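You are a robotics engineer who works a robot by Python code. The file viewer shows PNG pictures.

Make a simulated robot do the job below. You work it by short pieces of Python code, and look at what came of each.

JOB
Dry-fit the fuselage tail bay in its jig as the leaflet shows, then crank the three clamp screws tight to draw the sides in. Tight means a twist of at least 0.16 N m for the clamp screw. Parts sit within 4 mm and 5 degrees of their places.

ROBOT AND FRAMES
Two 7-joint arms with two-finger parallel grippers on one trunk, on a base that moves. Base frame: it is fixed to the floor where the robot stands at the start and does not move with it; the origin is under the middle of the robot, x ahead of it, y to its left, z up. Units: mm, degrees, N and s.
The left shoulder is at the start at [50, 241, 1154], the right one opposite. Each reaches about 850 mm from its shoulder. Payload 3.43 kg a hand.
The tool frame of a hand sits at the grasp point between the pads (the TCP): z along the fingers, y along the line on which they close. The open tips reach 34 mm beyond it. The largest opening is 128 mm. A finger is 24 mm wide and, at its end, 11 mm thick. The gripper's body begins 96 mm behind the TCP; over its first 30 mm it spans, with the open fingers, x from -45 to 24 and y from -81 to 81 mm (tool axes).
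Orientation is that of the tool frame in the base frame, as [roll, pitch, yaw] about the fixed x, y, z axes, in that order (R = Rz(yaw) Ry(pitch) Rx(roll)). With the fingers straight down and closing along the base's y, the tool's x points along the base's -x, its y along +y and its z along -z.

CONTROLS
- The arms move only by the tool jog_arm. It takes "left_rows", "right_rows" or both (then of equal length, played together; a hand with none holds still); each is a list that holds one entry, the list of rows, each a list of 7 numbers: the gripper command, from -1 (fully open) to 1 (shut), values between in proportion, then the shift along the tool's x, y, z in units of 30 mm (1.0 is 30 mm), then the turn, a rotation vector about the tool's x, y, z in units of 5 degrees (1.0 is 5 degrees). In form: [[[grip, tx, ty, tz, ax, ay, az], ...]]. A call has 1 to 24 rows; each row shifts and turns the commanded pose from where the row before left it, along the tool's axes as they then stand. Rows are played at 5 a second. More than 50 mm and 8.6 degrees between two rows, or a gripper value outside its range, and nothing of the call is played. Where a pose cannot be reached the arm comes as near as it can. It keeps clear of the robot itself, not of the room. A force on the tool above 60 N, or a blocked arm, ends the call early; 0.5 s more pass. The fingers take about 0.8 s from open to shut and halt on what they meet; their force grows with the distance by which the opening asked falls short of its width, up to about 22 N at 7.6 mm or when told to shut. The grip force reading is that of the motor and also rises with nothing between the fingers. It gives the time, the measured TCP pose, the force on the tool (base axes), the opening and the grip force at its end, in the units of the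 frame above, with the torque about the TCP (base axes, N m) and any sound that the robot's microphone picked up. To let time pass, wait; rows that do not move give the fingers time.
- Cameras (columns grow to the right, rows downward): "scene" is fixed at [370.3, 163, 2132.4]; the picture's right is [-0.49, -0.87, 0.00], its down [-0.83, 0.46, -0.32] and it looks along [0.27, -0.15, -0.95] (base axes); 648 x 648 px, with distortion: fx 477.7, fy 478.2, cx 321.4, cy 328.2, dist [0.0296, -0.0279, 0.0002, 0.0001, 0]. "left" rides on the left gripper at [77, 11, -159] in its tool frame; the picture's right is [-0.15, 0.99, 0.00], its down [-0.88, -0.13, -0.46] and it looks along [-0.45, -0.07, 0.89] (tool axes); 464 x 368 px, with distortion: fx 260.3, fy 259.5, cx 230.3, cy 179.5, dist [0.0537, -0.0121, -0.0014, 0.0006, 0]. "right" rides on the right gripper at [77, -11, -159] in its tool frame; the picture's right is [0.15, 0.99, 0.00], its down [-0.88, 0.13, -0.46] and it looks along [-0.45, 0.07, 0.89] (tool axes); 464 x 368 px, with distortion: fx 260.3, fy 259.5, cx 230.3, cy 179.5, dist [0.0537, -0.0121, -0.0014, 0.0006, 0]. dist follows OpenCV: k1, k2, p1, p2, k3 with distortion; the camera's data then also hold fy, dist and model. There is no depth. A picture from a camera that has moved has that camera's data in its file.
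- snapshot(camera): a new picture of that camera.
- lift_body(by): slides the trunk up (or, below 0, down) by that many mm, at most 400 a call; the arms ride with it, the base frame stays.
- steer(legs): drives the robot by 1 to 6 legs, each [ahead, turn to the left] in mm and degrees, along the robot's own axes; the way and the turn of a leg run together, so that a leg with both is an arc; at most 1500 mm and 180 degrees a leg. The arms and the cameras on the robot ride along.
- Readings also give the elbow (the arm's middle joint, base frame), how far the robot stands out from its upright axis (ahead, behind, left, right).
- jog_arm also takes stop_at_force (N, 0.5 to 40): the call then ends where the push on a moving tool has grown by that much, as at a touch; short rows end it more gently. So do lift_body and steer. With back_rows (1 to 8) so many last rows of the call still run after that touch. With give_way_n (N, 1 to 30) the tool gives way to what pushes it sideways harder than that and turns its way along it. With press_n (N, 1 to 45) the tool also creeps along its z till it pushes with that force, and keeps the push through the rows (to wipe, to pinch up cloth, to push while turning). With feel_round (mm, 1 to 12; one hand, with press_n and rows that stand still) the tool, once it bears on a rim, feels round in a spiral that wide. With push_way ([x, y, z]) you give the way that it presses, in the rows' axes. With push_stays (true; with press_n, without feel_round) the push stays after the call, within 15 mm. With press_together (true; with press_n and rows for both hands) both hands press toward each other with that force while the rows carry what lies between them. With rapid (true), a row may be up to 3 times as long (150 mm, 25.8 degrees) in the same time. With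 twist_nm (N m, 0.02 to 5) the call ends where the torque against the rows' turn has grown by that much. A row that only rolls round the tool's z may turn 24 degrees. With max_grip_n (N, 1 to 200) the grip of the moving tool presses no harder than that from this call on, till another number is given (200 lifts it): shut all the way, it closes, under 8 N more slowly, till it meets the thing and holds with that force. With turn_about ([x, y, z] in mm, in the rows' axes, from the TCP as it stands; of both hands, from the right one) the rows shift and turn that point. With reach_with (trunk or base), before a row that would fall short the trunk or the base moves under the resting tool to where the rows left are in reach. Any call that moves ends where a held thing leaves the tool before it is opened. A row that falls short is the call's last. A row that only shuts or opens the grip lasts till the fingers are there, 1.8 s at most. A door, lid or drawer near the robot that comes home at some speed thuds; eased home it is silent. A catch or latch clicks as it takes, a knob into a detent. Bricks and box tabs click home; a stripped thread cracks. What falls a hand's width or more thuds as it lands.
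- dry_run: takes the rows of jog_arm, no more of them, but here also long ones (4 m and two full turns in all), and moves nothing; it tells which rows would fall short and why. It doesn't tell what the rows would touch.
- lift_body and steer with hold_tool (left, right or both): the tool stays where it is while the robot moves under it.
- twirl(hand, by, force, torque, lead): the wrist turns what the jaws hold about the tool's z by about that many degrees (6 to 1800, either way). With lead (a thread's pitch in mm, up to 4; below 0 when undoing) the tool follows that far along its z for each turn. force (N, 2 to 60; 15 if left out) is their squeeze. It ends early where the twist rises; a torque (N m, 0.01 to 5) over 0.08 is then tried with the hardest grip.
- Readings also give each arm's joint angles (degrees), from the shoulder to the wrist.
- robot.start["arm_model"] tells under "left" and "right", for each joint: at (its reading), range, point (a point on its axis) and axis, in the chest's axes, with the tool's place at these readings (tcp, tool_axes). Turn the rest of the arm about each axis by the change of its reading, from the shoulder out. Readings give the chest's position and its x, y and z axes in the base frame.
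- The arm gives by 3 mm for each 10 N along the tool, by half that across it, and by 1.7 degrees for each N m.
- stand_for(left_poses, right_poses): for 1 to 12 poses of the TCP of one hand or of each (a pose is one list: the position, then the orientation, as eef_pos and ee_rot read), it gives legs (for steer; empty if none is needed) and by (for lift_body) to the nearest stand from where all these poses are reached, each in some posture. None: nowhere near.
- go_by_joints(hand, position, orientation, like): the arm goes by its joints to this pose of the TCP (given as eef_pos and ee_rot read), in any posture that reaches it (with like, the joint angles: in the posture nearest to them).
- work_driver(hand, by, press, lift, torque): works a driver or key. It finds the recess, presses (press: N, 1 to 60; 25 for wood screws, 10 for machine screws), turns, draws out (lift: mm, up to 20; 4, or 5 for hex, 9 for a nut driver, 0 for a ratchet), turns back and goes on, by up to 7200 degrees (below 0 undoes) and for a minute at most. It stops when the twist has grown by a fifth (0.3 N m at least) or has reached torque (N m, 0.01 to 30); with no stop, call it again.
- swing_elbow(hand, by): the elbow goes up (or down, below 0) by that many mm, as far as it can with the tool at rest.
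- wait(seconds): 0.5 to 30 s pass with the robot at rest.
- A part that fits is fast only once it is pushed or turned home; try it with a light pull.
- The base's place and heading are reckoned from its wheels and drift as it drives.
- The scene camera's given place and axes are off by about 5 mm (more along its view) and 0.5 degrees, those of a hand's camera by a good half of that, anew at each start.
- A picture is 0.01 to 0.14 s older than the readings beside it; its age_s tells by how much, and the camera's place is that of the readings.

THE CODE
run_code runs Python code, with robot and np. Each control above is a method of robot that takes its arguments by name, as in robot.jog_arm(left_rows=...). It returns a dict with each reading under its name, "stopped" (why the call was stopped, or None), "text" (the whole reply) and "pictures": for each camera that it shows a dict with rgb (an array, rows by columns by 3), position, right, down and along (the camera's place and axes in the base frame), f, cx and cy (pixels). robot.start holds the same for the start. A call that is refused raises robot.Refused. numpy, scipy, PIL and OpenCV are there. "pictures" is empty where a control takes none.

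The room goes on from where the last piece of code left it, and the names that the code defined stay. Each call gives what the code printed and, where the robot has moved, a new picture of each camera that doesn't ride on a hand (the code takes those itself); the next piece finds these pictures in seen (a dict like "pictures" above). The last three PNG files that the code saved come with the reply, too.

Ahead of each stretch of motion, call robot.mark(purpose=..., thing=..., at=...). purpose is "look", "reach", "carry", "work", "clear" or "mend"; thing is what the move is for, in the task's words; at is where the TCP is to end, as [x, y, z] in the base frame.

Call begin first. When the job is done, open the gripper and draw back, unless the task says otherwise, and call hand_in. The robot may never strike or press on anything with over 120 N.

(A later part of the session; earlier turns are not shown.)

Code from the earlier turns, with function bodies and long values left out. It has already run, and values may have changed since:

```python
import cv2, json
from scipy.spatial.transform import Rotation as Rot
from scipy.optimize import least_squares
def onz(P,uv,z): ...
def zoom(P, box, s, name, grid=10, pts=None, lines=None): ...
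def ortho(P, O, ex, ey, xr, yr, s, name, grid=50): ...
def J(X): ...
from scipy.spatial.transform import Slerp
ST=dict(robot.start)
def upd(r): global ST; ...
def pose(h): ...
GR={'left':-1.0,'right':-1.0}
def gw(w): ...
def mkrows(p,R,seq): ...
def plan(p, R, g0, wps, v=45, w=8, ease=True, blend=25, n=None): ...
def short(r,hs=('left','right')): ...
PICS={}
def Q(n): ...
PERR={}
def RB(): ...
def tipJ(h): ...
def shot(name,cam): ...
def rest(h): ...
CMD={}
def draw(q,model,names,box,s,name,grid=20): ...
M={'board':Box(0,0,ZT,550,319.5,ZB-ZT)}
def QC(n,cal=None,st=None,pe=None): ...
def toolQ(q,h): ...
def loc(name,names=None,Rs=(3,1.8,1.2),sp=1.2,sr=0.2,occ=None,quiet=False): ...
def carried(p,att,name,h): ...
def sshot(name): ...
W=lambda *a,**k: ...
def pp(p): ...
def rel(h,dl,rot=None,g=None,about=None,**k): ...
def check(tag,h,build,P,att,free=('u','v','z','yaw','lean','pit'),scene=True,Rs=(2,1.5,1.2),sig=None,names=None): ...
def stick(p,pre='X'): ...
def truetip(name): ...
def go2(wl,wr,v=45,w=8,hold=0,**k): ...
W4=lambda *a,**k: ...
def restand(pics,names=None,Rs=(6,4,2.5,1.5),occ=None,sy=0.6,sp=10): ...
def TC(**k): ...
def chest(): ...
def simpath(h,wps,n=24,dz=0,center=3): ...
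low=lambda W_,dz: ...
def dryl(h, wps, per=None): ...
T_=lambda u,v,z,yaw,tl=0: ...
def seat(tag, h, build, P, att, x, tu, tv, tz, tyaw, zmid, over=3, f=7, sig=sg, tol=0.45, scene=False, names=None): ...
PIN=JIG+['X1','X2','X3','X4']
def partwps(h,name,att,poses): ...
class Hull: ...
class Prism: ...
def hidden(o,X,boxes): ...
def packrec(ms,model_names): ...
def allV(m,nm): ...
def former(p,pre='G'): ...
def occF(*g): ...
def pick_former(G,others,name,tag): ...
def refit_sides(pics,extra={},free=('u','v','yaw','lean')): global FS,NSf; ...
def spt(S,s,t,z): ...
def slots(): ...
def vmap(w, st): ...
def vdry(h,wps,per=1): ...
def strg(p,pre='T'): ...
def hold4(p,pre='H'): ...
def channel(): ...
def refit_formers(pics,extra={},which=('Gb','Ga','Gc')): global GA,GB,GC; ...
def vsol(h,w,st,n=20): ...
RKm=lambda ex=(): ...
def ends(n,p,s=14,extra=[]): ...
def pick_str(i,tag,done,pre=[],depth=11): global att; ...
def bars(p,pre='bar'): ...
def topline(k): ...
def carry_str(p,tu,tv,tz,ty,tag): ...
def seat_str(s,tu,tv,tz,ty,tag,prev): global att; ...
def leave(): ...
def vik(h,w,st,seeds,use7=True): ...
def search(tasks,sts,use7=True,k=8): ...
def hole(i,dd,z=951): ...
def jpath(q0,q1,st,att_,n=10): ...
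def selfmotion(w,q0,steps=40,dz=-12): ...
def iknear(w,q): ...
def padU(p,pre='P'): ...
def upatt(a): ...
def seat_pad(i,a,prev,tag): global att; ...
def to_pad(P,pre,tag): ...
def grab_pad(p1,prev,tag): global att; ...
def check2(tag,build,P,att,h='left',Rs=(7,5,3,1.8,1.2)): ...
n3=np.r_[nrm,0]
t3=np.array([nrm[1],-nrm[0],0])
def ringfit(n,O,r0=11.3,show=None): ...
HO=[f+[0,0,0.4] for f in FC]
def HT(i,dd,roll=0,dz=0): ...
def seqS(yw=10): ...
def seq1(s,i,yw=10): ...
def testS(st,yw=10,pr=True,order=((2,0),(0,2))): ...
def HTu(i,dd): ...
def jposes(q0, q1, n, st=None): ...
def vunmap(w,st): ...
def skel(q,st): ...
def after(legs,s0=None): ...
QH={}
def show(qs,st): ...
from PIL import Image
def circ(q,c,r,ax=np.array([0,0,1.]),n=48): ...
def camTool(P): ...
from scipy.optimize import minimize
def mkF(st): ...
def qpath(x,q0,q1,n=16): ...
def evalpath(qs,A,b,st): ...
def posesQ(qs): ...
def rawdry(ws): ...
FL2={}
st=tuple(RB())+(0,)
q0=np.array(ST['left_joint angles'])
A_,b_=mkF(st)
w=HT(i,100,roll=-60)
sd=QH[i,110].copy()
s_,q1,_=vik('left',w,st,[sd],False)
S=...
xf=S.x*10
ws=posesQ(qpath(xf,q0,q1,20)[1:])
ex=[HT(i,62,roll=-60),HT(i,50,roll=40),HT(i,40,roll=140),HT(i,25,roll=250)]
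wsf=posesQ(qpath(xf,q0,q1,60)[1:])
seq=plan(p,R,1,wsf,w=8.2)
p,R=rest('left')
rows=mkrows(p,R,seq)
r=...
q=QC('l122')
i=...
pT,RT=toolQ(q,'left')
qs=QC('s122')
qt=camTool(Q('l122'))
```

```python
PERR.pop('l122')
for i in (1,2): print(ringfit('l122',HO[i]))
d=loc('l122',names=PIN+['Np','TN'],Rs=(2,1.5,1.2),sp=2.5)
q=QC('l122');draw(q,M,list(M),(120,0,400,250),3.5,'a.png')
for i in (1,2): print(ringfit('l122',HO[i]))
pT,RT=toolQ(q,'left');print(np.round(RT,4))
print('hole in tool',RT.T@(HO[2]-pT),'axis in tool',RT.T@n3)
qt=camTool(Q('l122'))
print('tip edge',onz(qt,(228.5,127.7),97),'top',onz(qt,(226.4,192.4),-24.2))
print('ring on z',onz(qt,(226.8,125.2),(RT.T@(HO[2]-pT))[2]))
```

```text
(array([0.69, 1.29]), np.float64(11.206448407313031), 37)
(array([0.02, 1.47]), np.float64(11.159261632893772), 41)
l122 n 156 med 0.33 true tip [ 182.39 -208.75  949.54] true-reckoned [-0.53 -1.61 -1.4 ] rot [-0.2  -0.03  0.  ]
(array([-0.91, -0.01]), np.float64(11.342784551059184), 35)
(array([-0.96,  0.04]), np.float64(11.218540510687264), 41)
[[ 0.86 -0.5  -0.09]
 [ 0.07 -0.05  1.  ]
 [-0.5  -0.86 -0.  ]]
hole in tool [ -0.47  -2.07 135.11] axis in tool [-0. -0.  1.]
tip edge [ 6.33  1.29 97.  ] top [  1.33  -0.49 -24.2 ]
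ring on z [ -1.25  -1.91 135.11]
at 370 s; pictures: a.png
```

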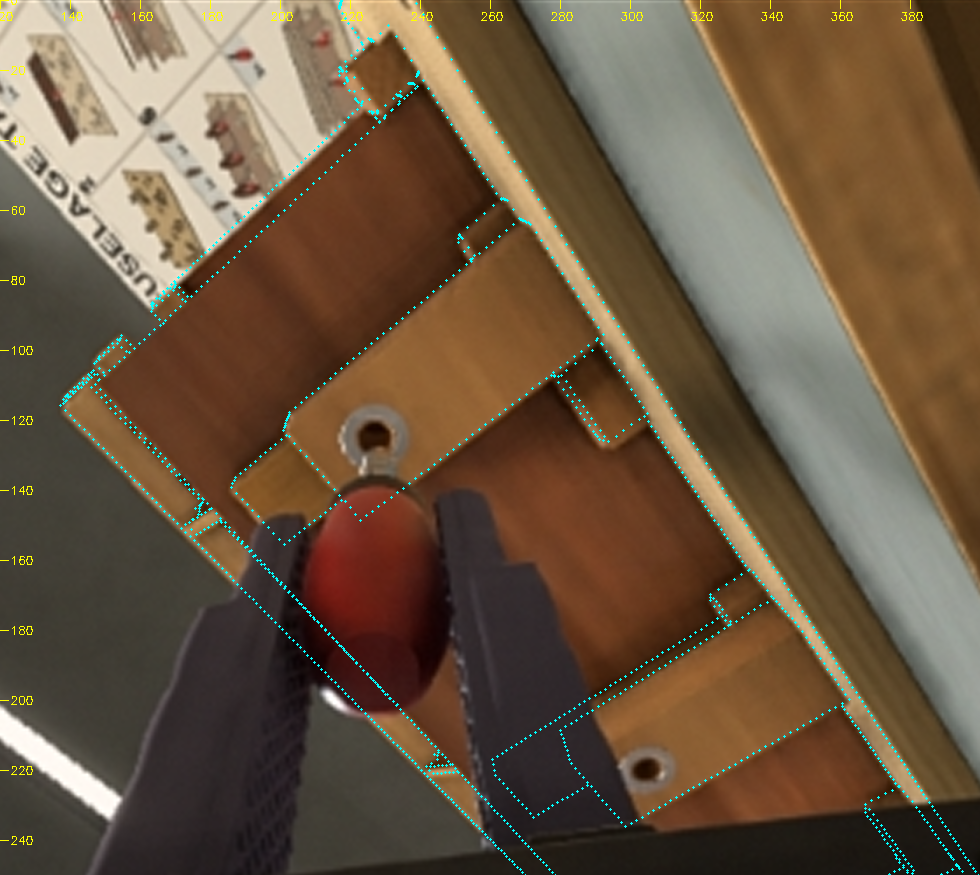

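```python
STIP=np.array([1.5,1.3,97.])
p,R=pose('left');Hb=p+R.apply([-1.2,-1.9,135.1]);axb=R.apply(RT.T@n3)
Ral=Rot.align_vectors([axb],[R.apply([0,0,1])])[0]*R
R2=Ral*Rot.from_euler('z',-180,degrees=True)
def screwpath(tip0,R0,tip1,R1,roll,n):
    out=[];sp=np.ones(n);sp[0]=.55;sp[-1]=.45;ts=np.cumsum(sp)/sp.sum()
    Rend=R1*Rot.from_euler('z',-roll,degrees=True);sl=Slerp([0,1],Rot.concatenate([R0,Rend]))
    for a in ts:
        Ra=sl(min(a,1))*Rot.from_euler('z',roll*a,degrees=True);out.append((tip0+(tip1-tip0)*a-Ra.apply(STIP),Ra,1.0))
    return out
p,R=rest('left')
seq=screwpath(p+R.apply(STIP),R,Hb-10*axb,R2,-180,10);rows=mkrows(p,R,seq);print(np.round(rows,2))
print(robot.dry_run(left_rows=[rows])['text'])
try:
    r=upd(robot.jog_arm(left_rows=[rows]))
except robot.Refused as e:
    print('refused',e)
    seq=screwpath(p+R.apply(STIP),R,Hb-10*axb,R2,-180,23);rows=mkrows(p,R,seq);r=upd(robot.jog_arm(left_rows=[rows]))
CMD.pop('left',None);print(short(r,('left',)),ST["left joints allow a turn about the tool's z of"])
shot('l123','left');sshot('s123')
Image.fromarray(PICS['l123'][0]['rgb']).resize((928,736),Image.BICUBIC).save('a.png')
qt=camTool(Q('l123'));im=zoom(qt,(205,108,250,150),20,'c.png',grid=5)
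```

```text
[[ 1.   -0.01  0.01  0.06  0.   -0.   -2.2 ]
 [ 1.   -0.02  0.01  0.1   0.    0.   -4.  ]
 [ 1.   -0.02  0.01  0.1   0.    0.   -4.  ]
 [ 1.   -0.01  0.01  0.1   0.    0.   -4.  ]
 [ 1.   -0.01  0.01  0.1   0.    0.   -4.  ]
 [ 1.   -0.    0.01  0.1  -0.    0.   -4.  ]
 [ 1.   -0.    0.01  0.1  -0.    0.   -4.  ]
 [ 1.    0.    0.02  0.1  -0.    0.   -4.  ]
 [ 1.    0.    0.02  0.1  -0.    0.   -4.  ]
 [ 1.   -0.    0.01  0.05 -0.    0.   -1.8 ]]
every row is in reach
refused row 2 steps farther than a row can; nothing moved
t=374.9 stopped=None
 left J=[ 183.08 -213.71  950.8 ] rot=[89.7, -30.1, 86.1] F=[0.1, 0.9, -1.5] T=[-0.01, 0.0, 0.01] w=28.2 gf=22.1 q=[36.7, -5.8, -0.9, 49.1, 84.4, 72.1, 154.1] [330.0, -10.0]
at 375 s; pictures: scene, a.png, c.png
```

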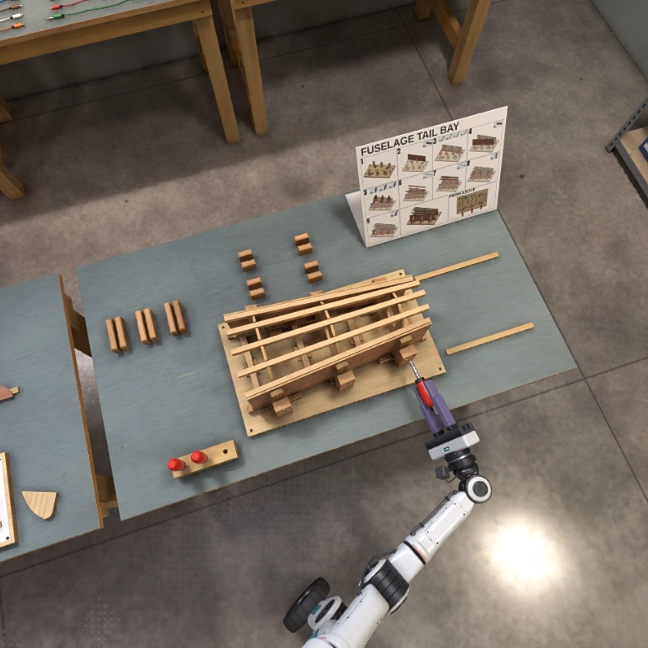

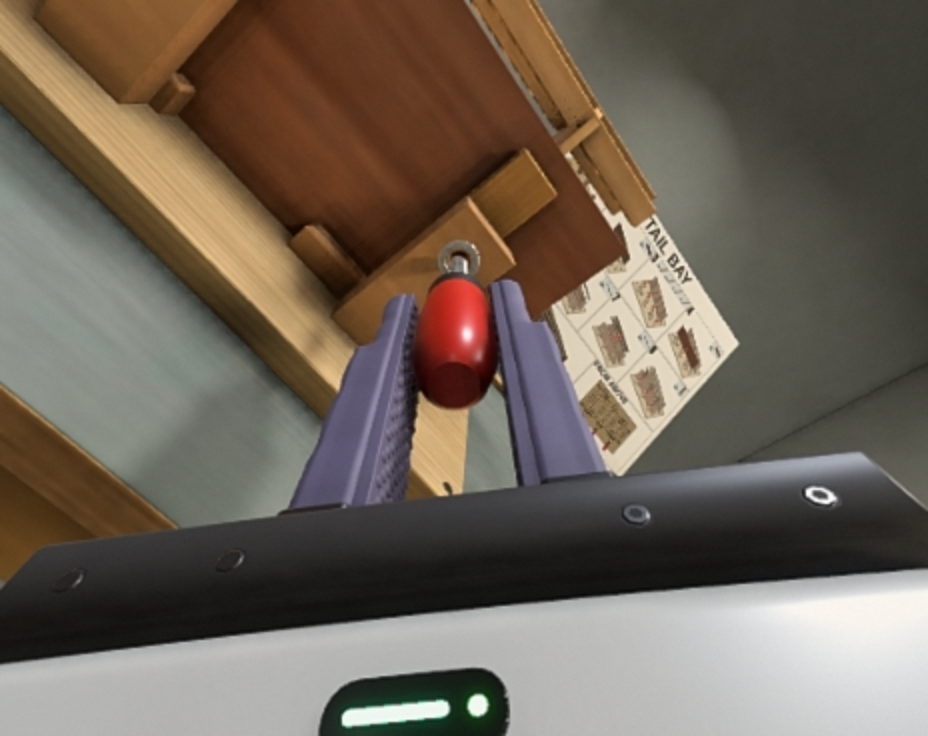

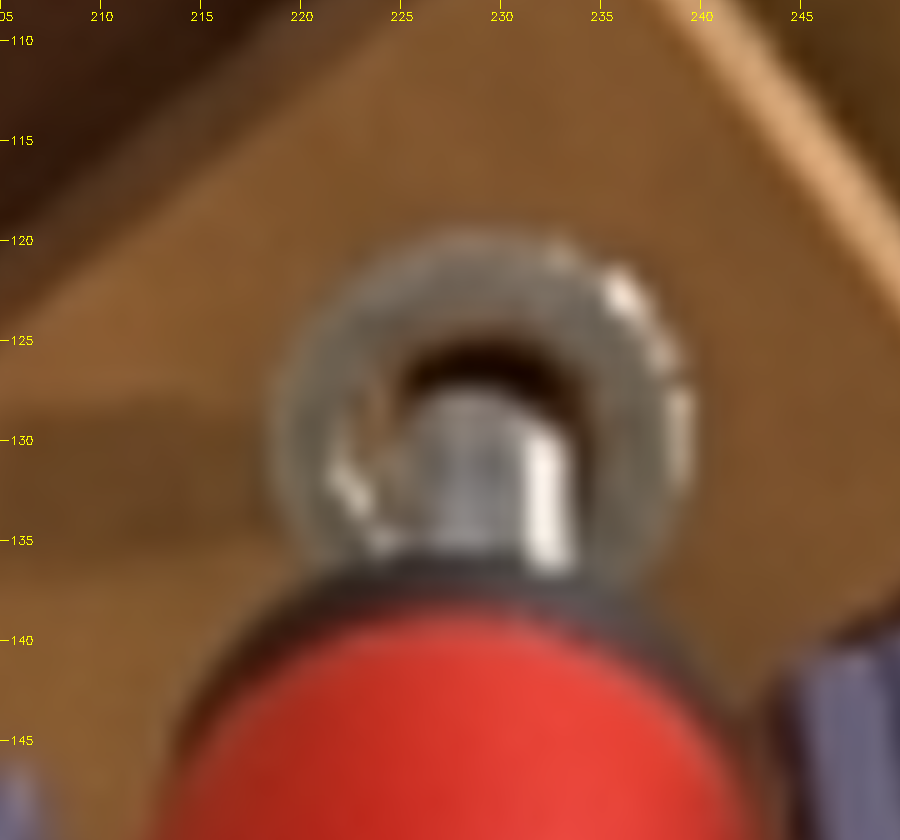

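```python
d=loc('l123',names=PIN+['Np','TN'],Rs=(2.5,1.5,1.2),sp=2.5)
q=QC('l123');pT,RT=toolQ(q,'left');h=RT.T@(HO[2]-pT)
print('hole in tool',h,'axis in tool',np.round(RT.T@n3,4)*1000)
print('ring on z',onz(qt,(229.1,129.7),h[2]),'tip edge',onz(qt,(228.5,127.4),97))
draw(q,M,list(M),(60,0,360,200),3,'a.png')
p,R=pose('left');print('reck',R.inv().apply(Hb-p))
```

```text
l123 n 174 med 0.17 true tip [ 181.19 -180.38  949.85] true-reckoned [ 0.79 -0.98 -0.89] rot [-0.09 -0.07 -0.02]
hole in tool [  1.09   0.95 106.74] axis in tool [  -3.2   -0.9 1000. ]
ring on z [  1.38   1.16 106.74] tip edge [ 6.63  1.34 97.  ]
reck [  0.57   1.25 107.22]
at 375 s; pictures: a.png
```

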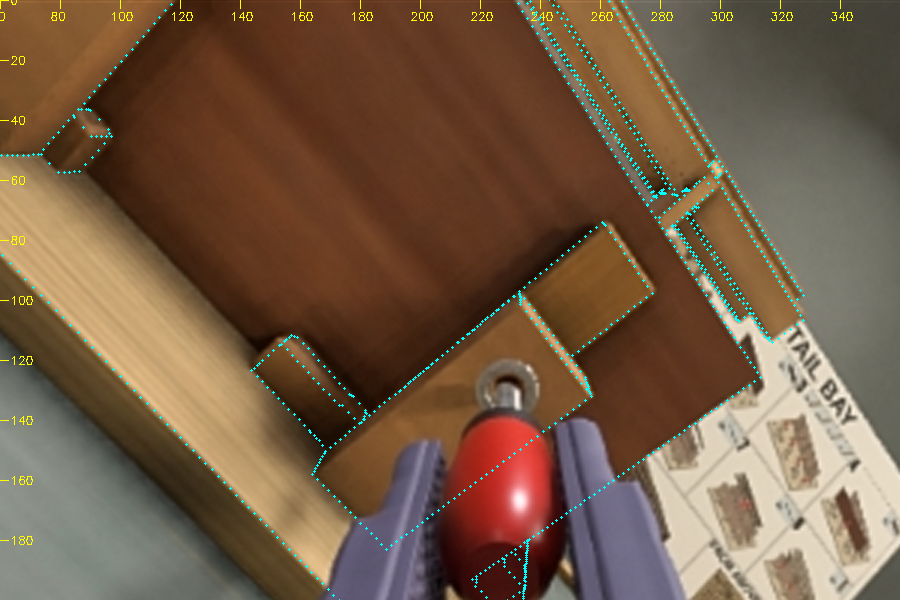

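```python
def raw(rows,**k):
    r=upd(robot.jog_arm(left_rows=[rows],**k));CMD.pop('left',None);GR['left']=rows[-1][0];rep(r);return r
def rep(r):
    p,R=pose('left');h=R.inv().apply(Hb-p)
    print(short(r,('left',)));print('  hole in tool',h,'Ftool',R.inv().apply(ST['left_wrist_force']),'Ttool',np.round(R.inv().apply(ST['left_ft_torque']),3))
    print('  ',[l for l in r['text'].split('\n') if not l.startswith(('t:','left_','right_','trunk travel','robot x','stands out','chest '))])
r=raw([[1,0,0,3/30,0,0,0]]*3+[[1,0,0,2/30,0,0,0]]*12,stop_at_force=4)
shot('l124','left');d=loc('l124',names=PIN+['Np','TN'],Rs=(2.5,1.5,1.2),sp=2.5)
def hit(name,i):
    pT,RT=toolQ(QC(name),'left');h=RT.T@(HO[i]-pT);print('vision: hole in tool',h,'axis',np.round(RT.T@n3,4)*1000);return h
hit('l124',2);im=zoom(Q('l124'),(195,108,260,210),9,'c.png',grid=10)
```

```text
t=378.4 stopped=stopped in row 15 (left hand): the force on the tool changed by as much as was asked; the commanded pose now lies on the row's line, as far along as the tool got
 left J=[ 182.05 -185.82  951.8 ] rot=[89.6, -30.2, 86.1] F=[-2.9, -2.4, 1.9] T=[0.05, 0.08, 0.0] w=28.1 gf=22.1 q=[39.4, -3.3, 0.3, 45.1, 84.8, 69.7, 155.8]
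  hole in tool [ 1.37 -0.36 79.35] Ftool [-1.28  2.96 -2.71] Ttool [ 0.07 -0.04  0.04]
   ["left joints allow a turn about the tool's z of: [330.0, -10.0]", "stopped in row 15 (left hand): the force on the tool changed by as much as was asked; the commanded pose now lies on the row's line, as far along as the tool got"]
l124 n 187 med 0.17 true tip [ 179.97 -152.4   950.82] true-reckoned [ 1.43 -1.36 -1.73] rot [-0.09 -0.13 -0.03]
vision: hole in tool [ 1.83 -0.59 78.77] axis [  -1.6   -3.5 1000. ]
at 378 s; pictures: scene, c.png
```

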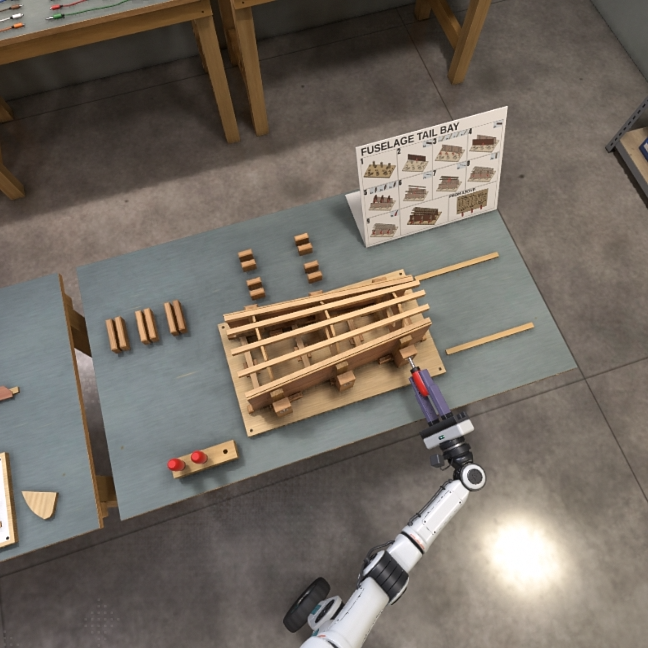

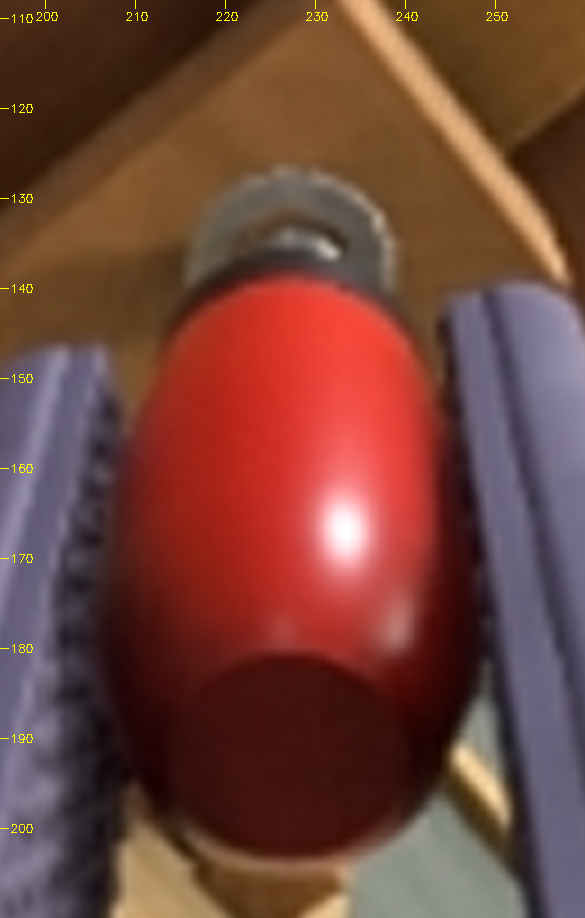

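```python
robot.mark(purpose='work',thing='right clamp screw',at=[float(x) for x in pose('left')[0]+12*axb])
rows=[[1,0,0,0,0,0,21/5]]*15
try:
    r=raw(rows,press_n=7,turn_about=[1.5,0,0],twist_nm=0.15)
except robot.Refused as e:
    print('refused',e)
shot('l125','left');d=loc('l125',names=PIN+['Np','TN'],Rs=(2.5,1.5,1.2),sp=2.5)
hit('l125',2);im=zoom(Q('l125'),(195,108,260,210),9,'c.png',grid=10)
```

```text
t=382.0 stopped=None
 left J=[ 182.05 -183.29  953.5 ] rot=[89.9, 15.0, 85.5] F=[-4.8, -1.3, 1.7] T=[-0.04, 0.04, -0.19] w=28.3 gf=22.2 q=[41.3, -11.5, 21.9, 45.0, 62.8, 60.7, -156.5]
  hole in tool [ 2.27 -0.4  76.81] Ftool [-2.06  1.22 -4.68] Ttool [ 0.09 -0.17 -0.04]
   ["left joints allow a turn about the tool's z of: [20.0, -330.0]"]
l125 n 143 med 0.30 true tip [ 179.1  -150.6   952.23] true-reckoned [ 1.35 -2.51 -0.57] rot [-0.04 -0.13 -0.05]
vision: hole in tool [ 1.46 -0.52 76.89] axis [   3.    -0.5 1000. ]
at 382 s; pictures: scene, c.png
```

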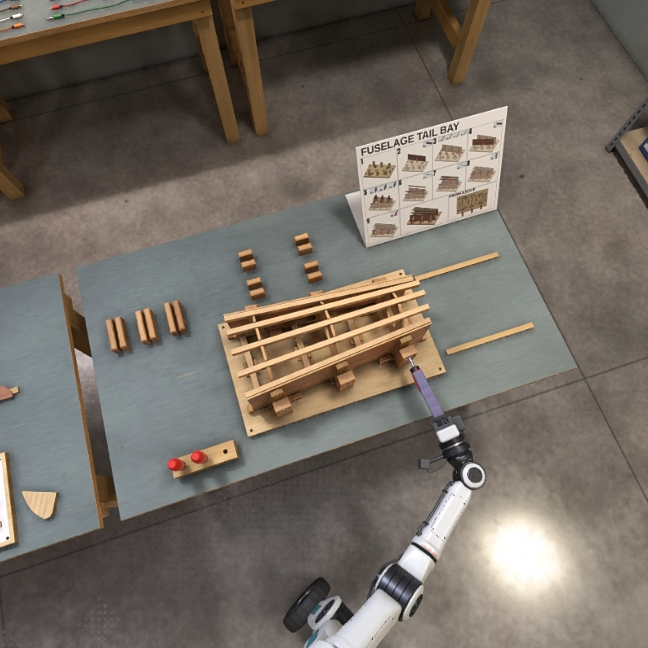

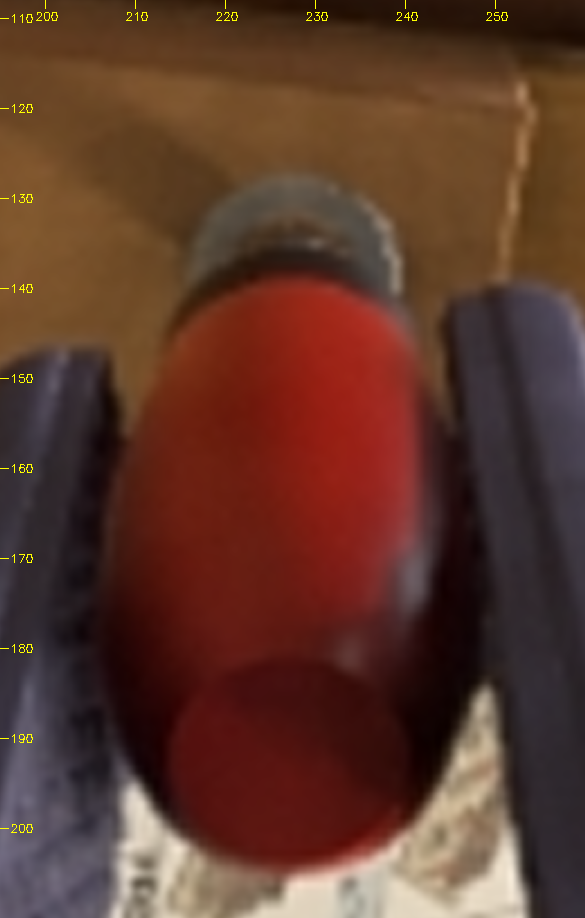

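```python
r=raw([[gw(36),0,0,0,0,0,0],[gw(36),1.4/30,-0.4/30,0,0,0,0]])
shot('l126','left');d=loc('l126',names=PIN+['Np','TN'],Rs=(2.5,1.5,1.2),sp=2.5,quiet=True);hit('l126',2)
im0=zoom(Q('l126'),(195,108,260,210),7,'tmp.jpg',grid=10)
r=upd(robot.twirl(hand='left',by=720,lead=2.5));rep(r)
shot('l127','left');d=loc('l127',names=PIN+['Np','TN'],Rs=(2.5,1.5,1.2),sp=2.5);hit('l127',2)
im=zoom(Q('l127'),(195,108,260,210),7,'tmp.jpg',grid=10);Image.fromarray(np.hstack([im0,im])).save('a.png')
Image.fromarray(PICS['l127'][0]['rgb']).resize((928,736),Image.BICUBIC).save('b.png')
```

```text
t=383.6 stopped=None
 left J=[ 178.8  -180.06  951.1 ] rot=[89.9, 15.0, 85.5] F=[0.3, 0.1, 0.4] T=[-0.01, 0.03, 0.02] w=36.5 gf=0.1 q=[40.9, -11.2, 22.0, 45.3, 62.8, 60.4, -156.3]
  hole in tool [-1.23  1.15 73.33] Ftool [0.02 0.42 0.29] Ttool [ 0.02  0.03 -0.01]
   ["left joints allow a turn about the tool's z of: [20.0, -330.0]"]
vision: hole in tool [-1.62  1.22 73.48] axis [   2.6   -1.3 1000. ]
t=433.2 stopped=None
 left J=[ 180.14 -174.58  953.1 ] rot=[90.0, 15.4, 85.4] F=[-0.6, -0.9, -0.4] T=[-0.01, -0.01, 0.02] w=44.5 gf=0.0 q=[41.8, -11.9, 25.5, 45.2, 59.8, 58.4, -155.6]
  hole in tool [ 1.13 -0.15 67.97] Ftool [-0.81 -0.64 -0.53] Ttool [-0.02  0.02 -0.01]
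   ['fingers rolled: 720.0', 'strokes: 5']
l127 n 130 med 0.30 true tip [ 176.09 -142.21  951.78] true-reckoned [ 0.58 -2.32 -1.4 ] rot [-0.12 -0.02 -0.03]
vision: hole in tool [-0.76 -0.45 68.29] axis [   6.5    6.3 1000. ]
at 433 s; pictures: scene, a.png, b.png
```

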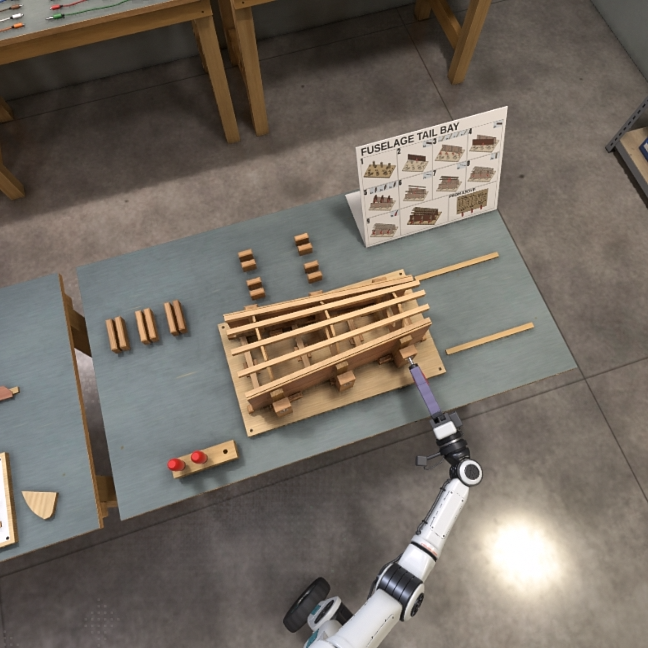

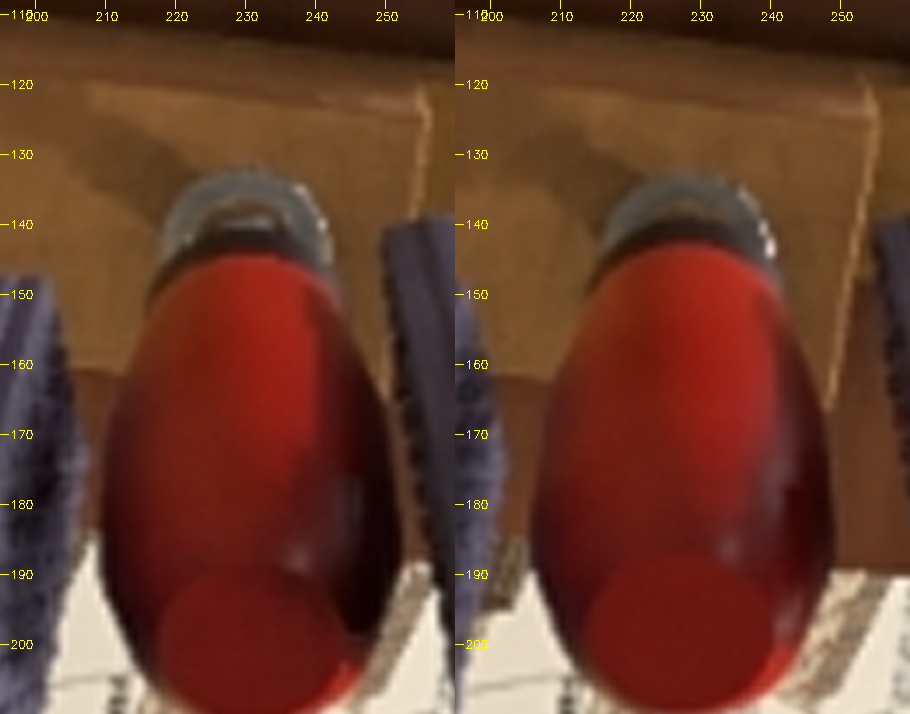

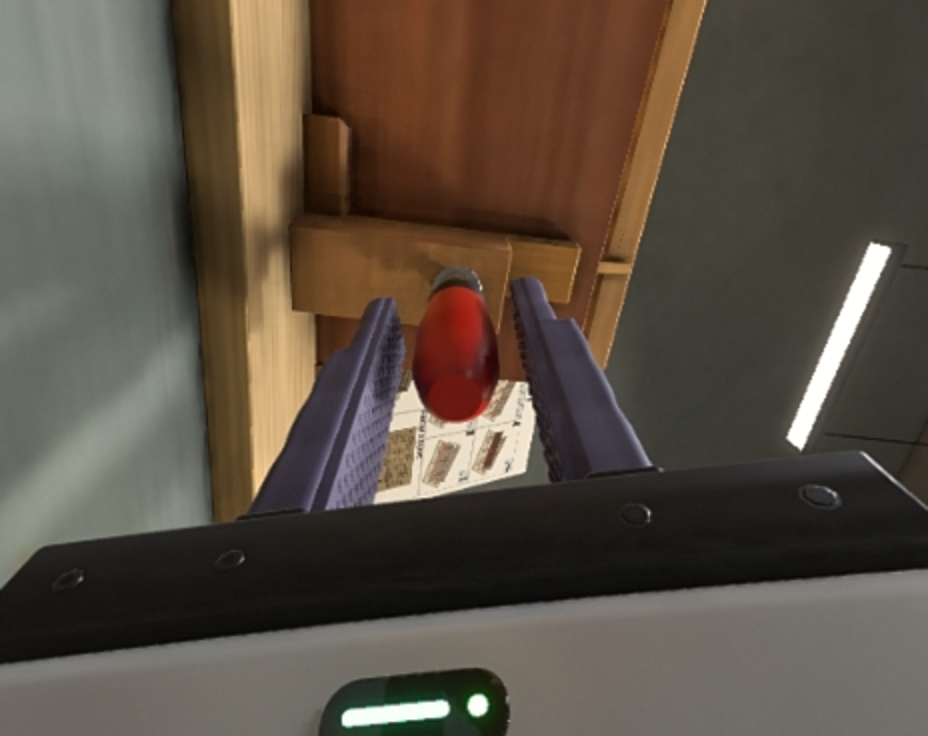

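```python
from scipy.ndimage import map_coordinates
def redness(P):
    a=P['rgb'].astype(float);return a[...,0]-0.5*(a[...,1]+a[...,2])
def sil(P,c0,rmax=45,n=90):
    # silhouette of the red handle: outermost red/non-red crossing on rays
    a=P['rgb'].astype(float);f=(a[...,0]-a[...,1])/(a[...,0]+a[...,1]+20);pts=[]
    for t in np.linspace(0,2*np.pi,n,endpoint=False):
        rr=np.arange(8,rmax,.1);x=c0[0]+rr*np.cos(t);y=c0[1]+rr*np.sin(t);v=map_coordinates(f,[y,x],order=1)
        g=np.convolve(-np.gradient(v),np.ones(7)/7,'same');g[:8]=0;g[-8:]=0
        ok=np.array([v[:max(k-12,1)].min()>0.25 for k in range(len(v))]);k=np.argmax(g*ok)
        if g[k]>0.006: pts.append((x[k],y[k]))
    return np.array(pts)
ims=[]
for n in ('l124','l125','l126','l127'):
    q=QC(n);P=sil(q,(227,174));im=zoom(q,(195,125,260,220),5,'tmp.jpg',grid=0)
    for p_ in (P-[195,125])*5: cv2.circle(im,(int(round(p_[0])),int(round(p_[1]))),1,(0,255,255),-1)
    ims.append(im)
    lo=P[P[:,1]>P[:,1].max()-5];hi=P[P[:,1]<P[:,1].min()+3]
    def cfit(P,r): 
        S=least_squares(lambda p:np.hypot(P[:,0]-p[0],P[:,1]-p[1])-p[2],[P[:,0].mean(),174,r],loss='soft_l1',f_scale=.2).x;return S
    print(n,'bottom',P[:,1].max(),'top',P[:,1].min())
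    for e in (P[:,1].max(),):
        zs=np.arange(85,110,.1);v=[circ(q,HO[2]-z*n3,8.7,n3)[:,1].max() for z in zs];print('  top face before post by',zs[np.argmin(np.abs(np.array(v)-e))])
    zs=np.arange(20,50,.1);v=[circ(q,HO[2]-z*n3,12.3,n3)[:,1].min() for z in zs];print('  red front before post by',zs[np.argmin(np.abs(np.array(v)-P[:,1].min()))])
Image.fromarray(np.hstack(ims)).save('a.png')
qs=sshot('s127');loc('s127');ortho(QC('s127'),HO[2],n3,-t3,(-60,50),(-30,30),8,'b.png',grid=10);
```

```text
l124 bottom 203.58196847976515 top 137.5222348138031
  top face before post by 102.89999999999898
  red front before post by 36.70000000000024
l125 bottom 204.58135930678424 top 137.5222348138031
  top face before post by 100.8999999999991
  red front before post by 33.100000000000186
l126 bottom 211.5770950959179 top 143.41864069321576
  top face before post by 101.09999999999908
  red front before post by 36.10000000000023
l127 bottom 209.57831344187971 top 141.5197981218795
  top face before post by 93.99999999999949
  red front before post by 27.70000000000011
s127 311 0.07581903317656057 [-0.06  0.03 -0.08 -0.01 -0.01  0.  ]
at 433 s; pictures: a.png, b.png
```

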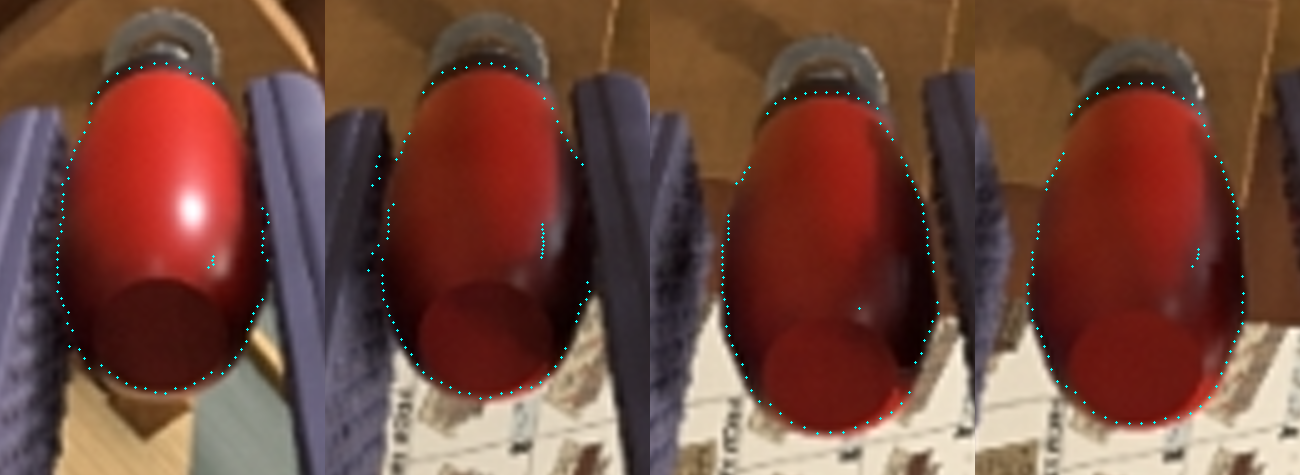

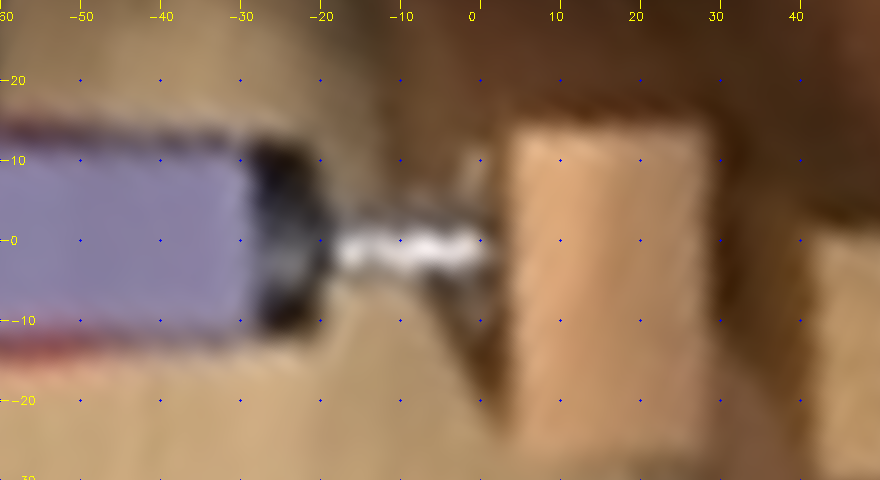

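```python
def backstroke(deg=315,op=42):
    n=int(np.ceil(deg/22.5));rows=[]
    if ST['left_width']<op-3: rows+=[[gw(op),0,0,0,0,0,0]]
    rows+=[[gw(op),0,0,0,0,0,-deg/n/5]]*n+[[1,0,0,0,0,0,0]]
    return raw(rows)
def fwd(deg=315,step=21,tw=0.1,press=3):
    n=int(np.ceil(deg/step));R0=pose('left')[1];q7=ST['left_joint angles'][6]
    r=raw([[1,0,0,0,0,0,deg/n/5]]*n,press_n=press,twist_nm=tw);print('   q7 turned',q7-ST['left_joint angles'][6]);return r
r=backstroke(312)
r=fwd(315,step=14,tw=0.1)
shot('l128','left');d=loc('l128',names=PIN,Rs=(2.5,1.5,1.2),sp=2.5);hit('l128',2)
Image.fromarray(PICS['l128'][0]['rgb']).resize((928,736),Image.BICUBIC).save('a.png')
qs=sshot('s128');ortho(QC('s128'),HO[2],n3,-t3,(-60,70),(-40,40),8,'b.png',grid=10);
```

```text
t=437.5 stopped=None
 left J=[ 180.05 -174.59  953.6 ] rot=[89.8, -32.5, 85.6] F=[0.3, -0.8, 0.3] T=[0.0, -0.02, -0.02] w=28.1 gf=22.5 q=[39.9, -5.5, 8.6, 45.3, 77.6, 65.1, 153.6]
  hole in tool [ 0.09 -1.42 67.98] Ftool [-0.49  0.67  0.36] Ttool [-0.03 -0.01  0.  ]
   ["left joints allow a turn about the tool's z of: [330.0, -10.0]"]
t=442.6 stopped=None
 left J=[ 177.93 -173.41  953.  ] rot=[90.0, 12.3, 85.7] F=[-2.0, 1.2, 0.5] T=[-0.01, 0.15, 0.0] w=28.1 gf=22.0 q=[45.1, -15.7, 38.8, 44.4, 45.4, 54.6, -154.9]
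  hole in tool [-1.31 -0.64 66.63] Ftool [ 0.92  0.71 -2.08] Ttool [ 0.14  0.03 -0.02]
   ["left joints allow a turn about the tool's z of: [10.0, -330.0]"]
   q7 turned 308.5
l128 n 99 med 0.34 true tip [ 175.76 -138.97  951.58] true-reckoned [ 0.61 -1.26 -2.01] rot [-0.15 -0.   -0.03]
vision: hole in tool [-1.05 -0.24 65.03] axis [   1.8    5.9 1000. ]
at 443 s; pictures: scene, a.png, b.png
```

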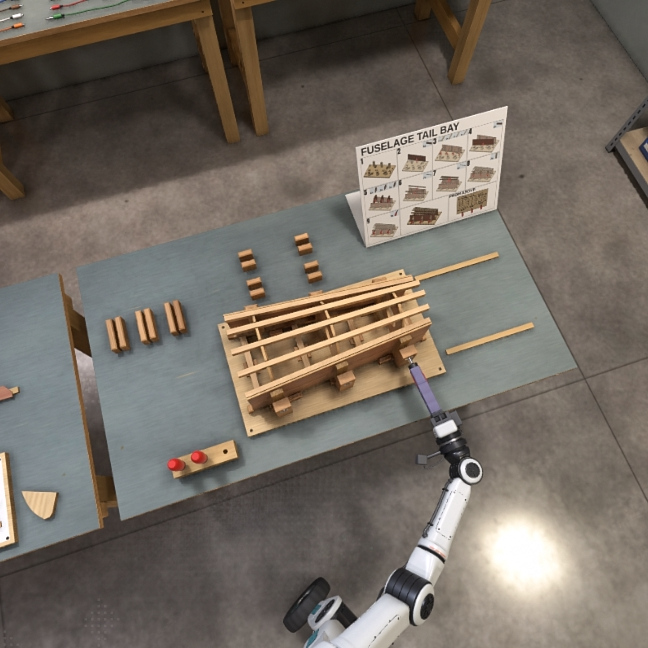

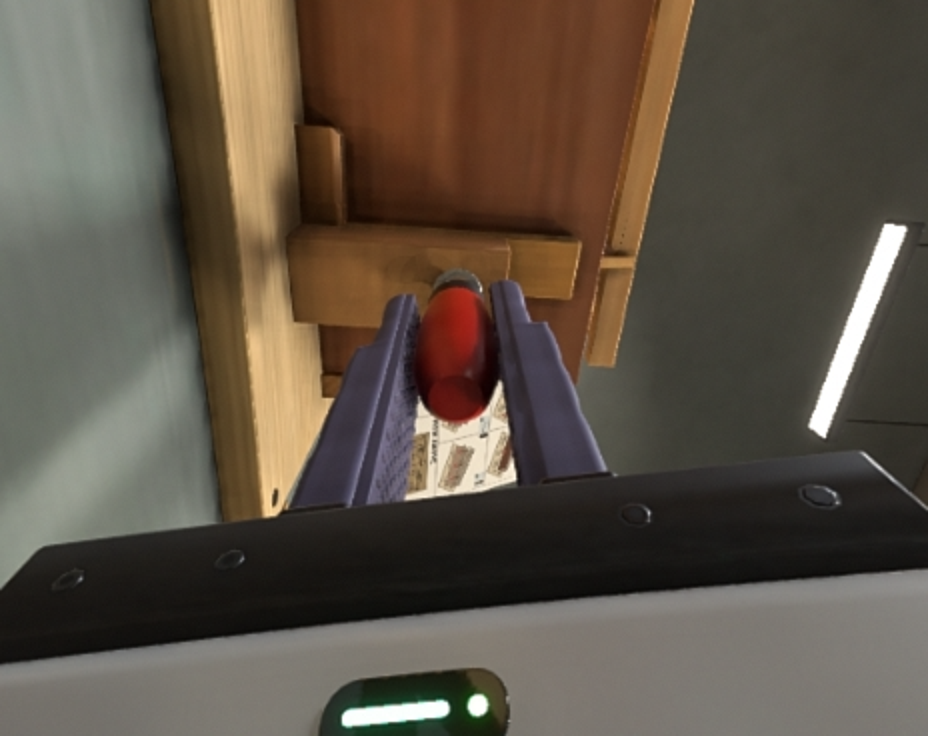

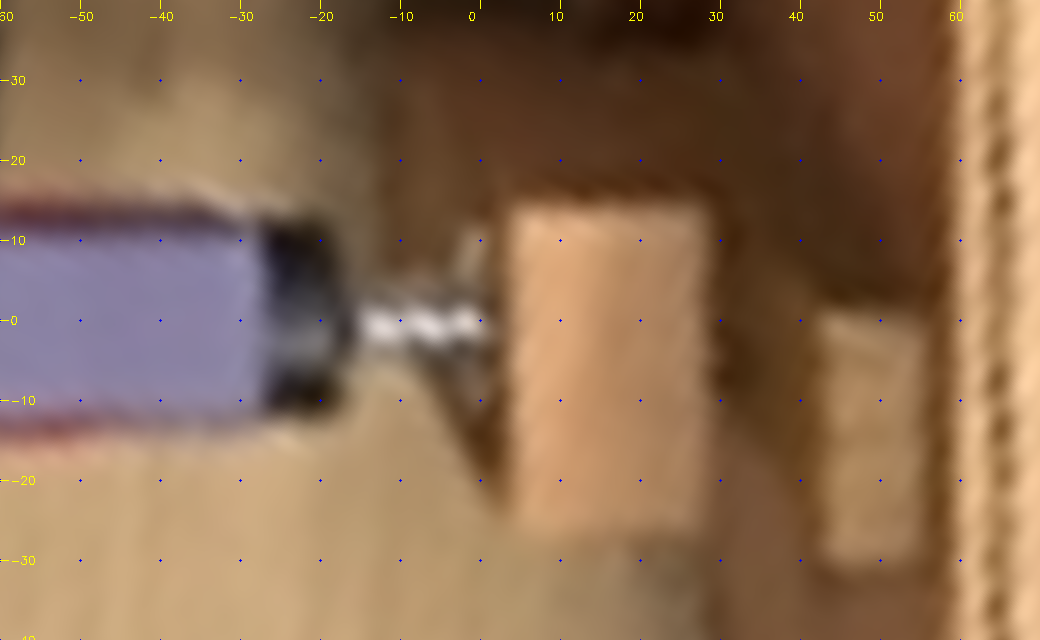

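```python
r=backstroke(312,op=40)
r=fwd(160,step=7,tw=0.08)
if not r['stopped']: r=fwd(155,step=7,tw=0.08)
shot('l129','left');d=loc('l129',names=PIN,Rs=(2.5,1.5,1.2),sp=2.5);hit('l129',2)
Image.fromarray(PICS['l129'][0]['rgb']).resize((928,736),Image.BICUBIC).save('a.png')
qs=sshot('s129');ortho(QC('s129'),HO[2],n3,-t3,(-60,70),(-40,40),8,'b.png',grid=10);
```

```text
t=447.1 stopped=None
 left J=[ 178.39 -171.82  953.  ] rot=[90.0, -35.5, 85.4] F=[1.1, -1.0, 1.3] T=[-0.03, -0.05, -0.04] w=28.1 gf=21.7 q=[40.3, -6.6, 12.3, 45.0, 74.1, 63.3, 151.1]
  hole in tool [-0.6   0.   65.09] Ftool [0.02 1.59 1.18] Ttool [-0.07 -0.   -0.03]
   ["left joints allow a turn about the tool's z of: [330.0, -20.0]"]
t=449.9 stopped=stopped in row 12 (left hand): the torque grew by the amount asked; the commanded pose is now the measured one
 left J=[ 179.46 -170.33  953.  ] rot=[-90.9, -74.4, -93.7] F=[0.4, -1.4, -0.2] T=[0.14, -0.12, 0.01] w=28.1 gf=21.7 q=[41.3, -8.6, 17.6, 44.5, 68.7, 61.4, 81.7]
  hole in tool [-0.25 -0.62 63.69] Ftool [0.18 1.37 0.51] Ttool [0.04 0.1  0.15]
   ["left joints allow a turn about the tool's z of: [240.0, -90.0]", 'stopped in row 12 (left hand): the torque grew by the amount asked; the commanded pose is now the measured one']
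   q7 turned 69.39999999999999
l129 n 200 med 0.18 true tip [ 177.31 -137.56  951.86] true-reckoned [ 1.   -0.69 -1.92] rot [-0.08 -0.04 -0.12]
vision: hole in tool [-0.47 -0.55 63.75] axis [   3.8   -6.3 1000. ]
at 450 s; pictures: scene, a.png, b.png
```

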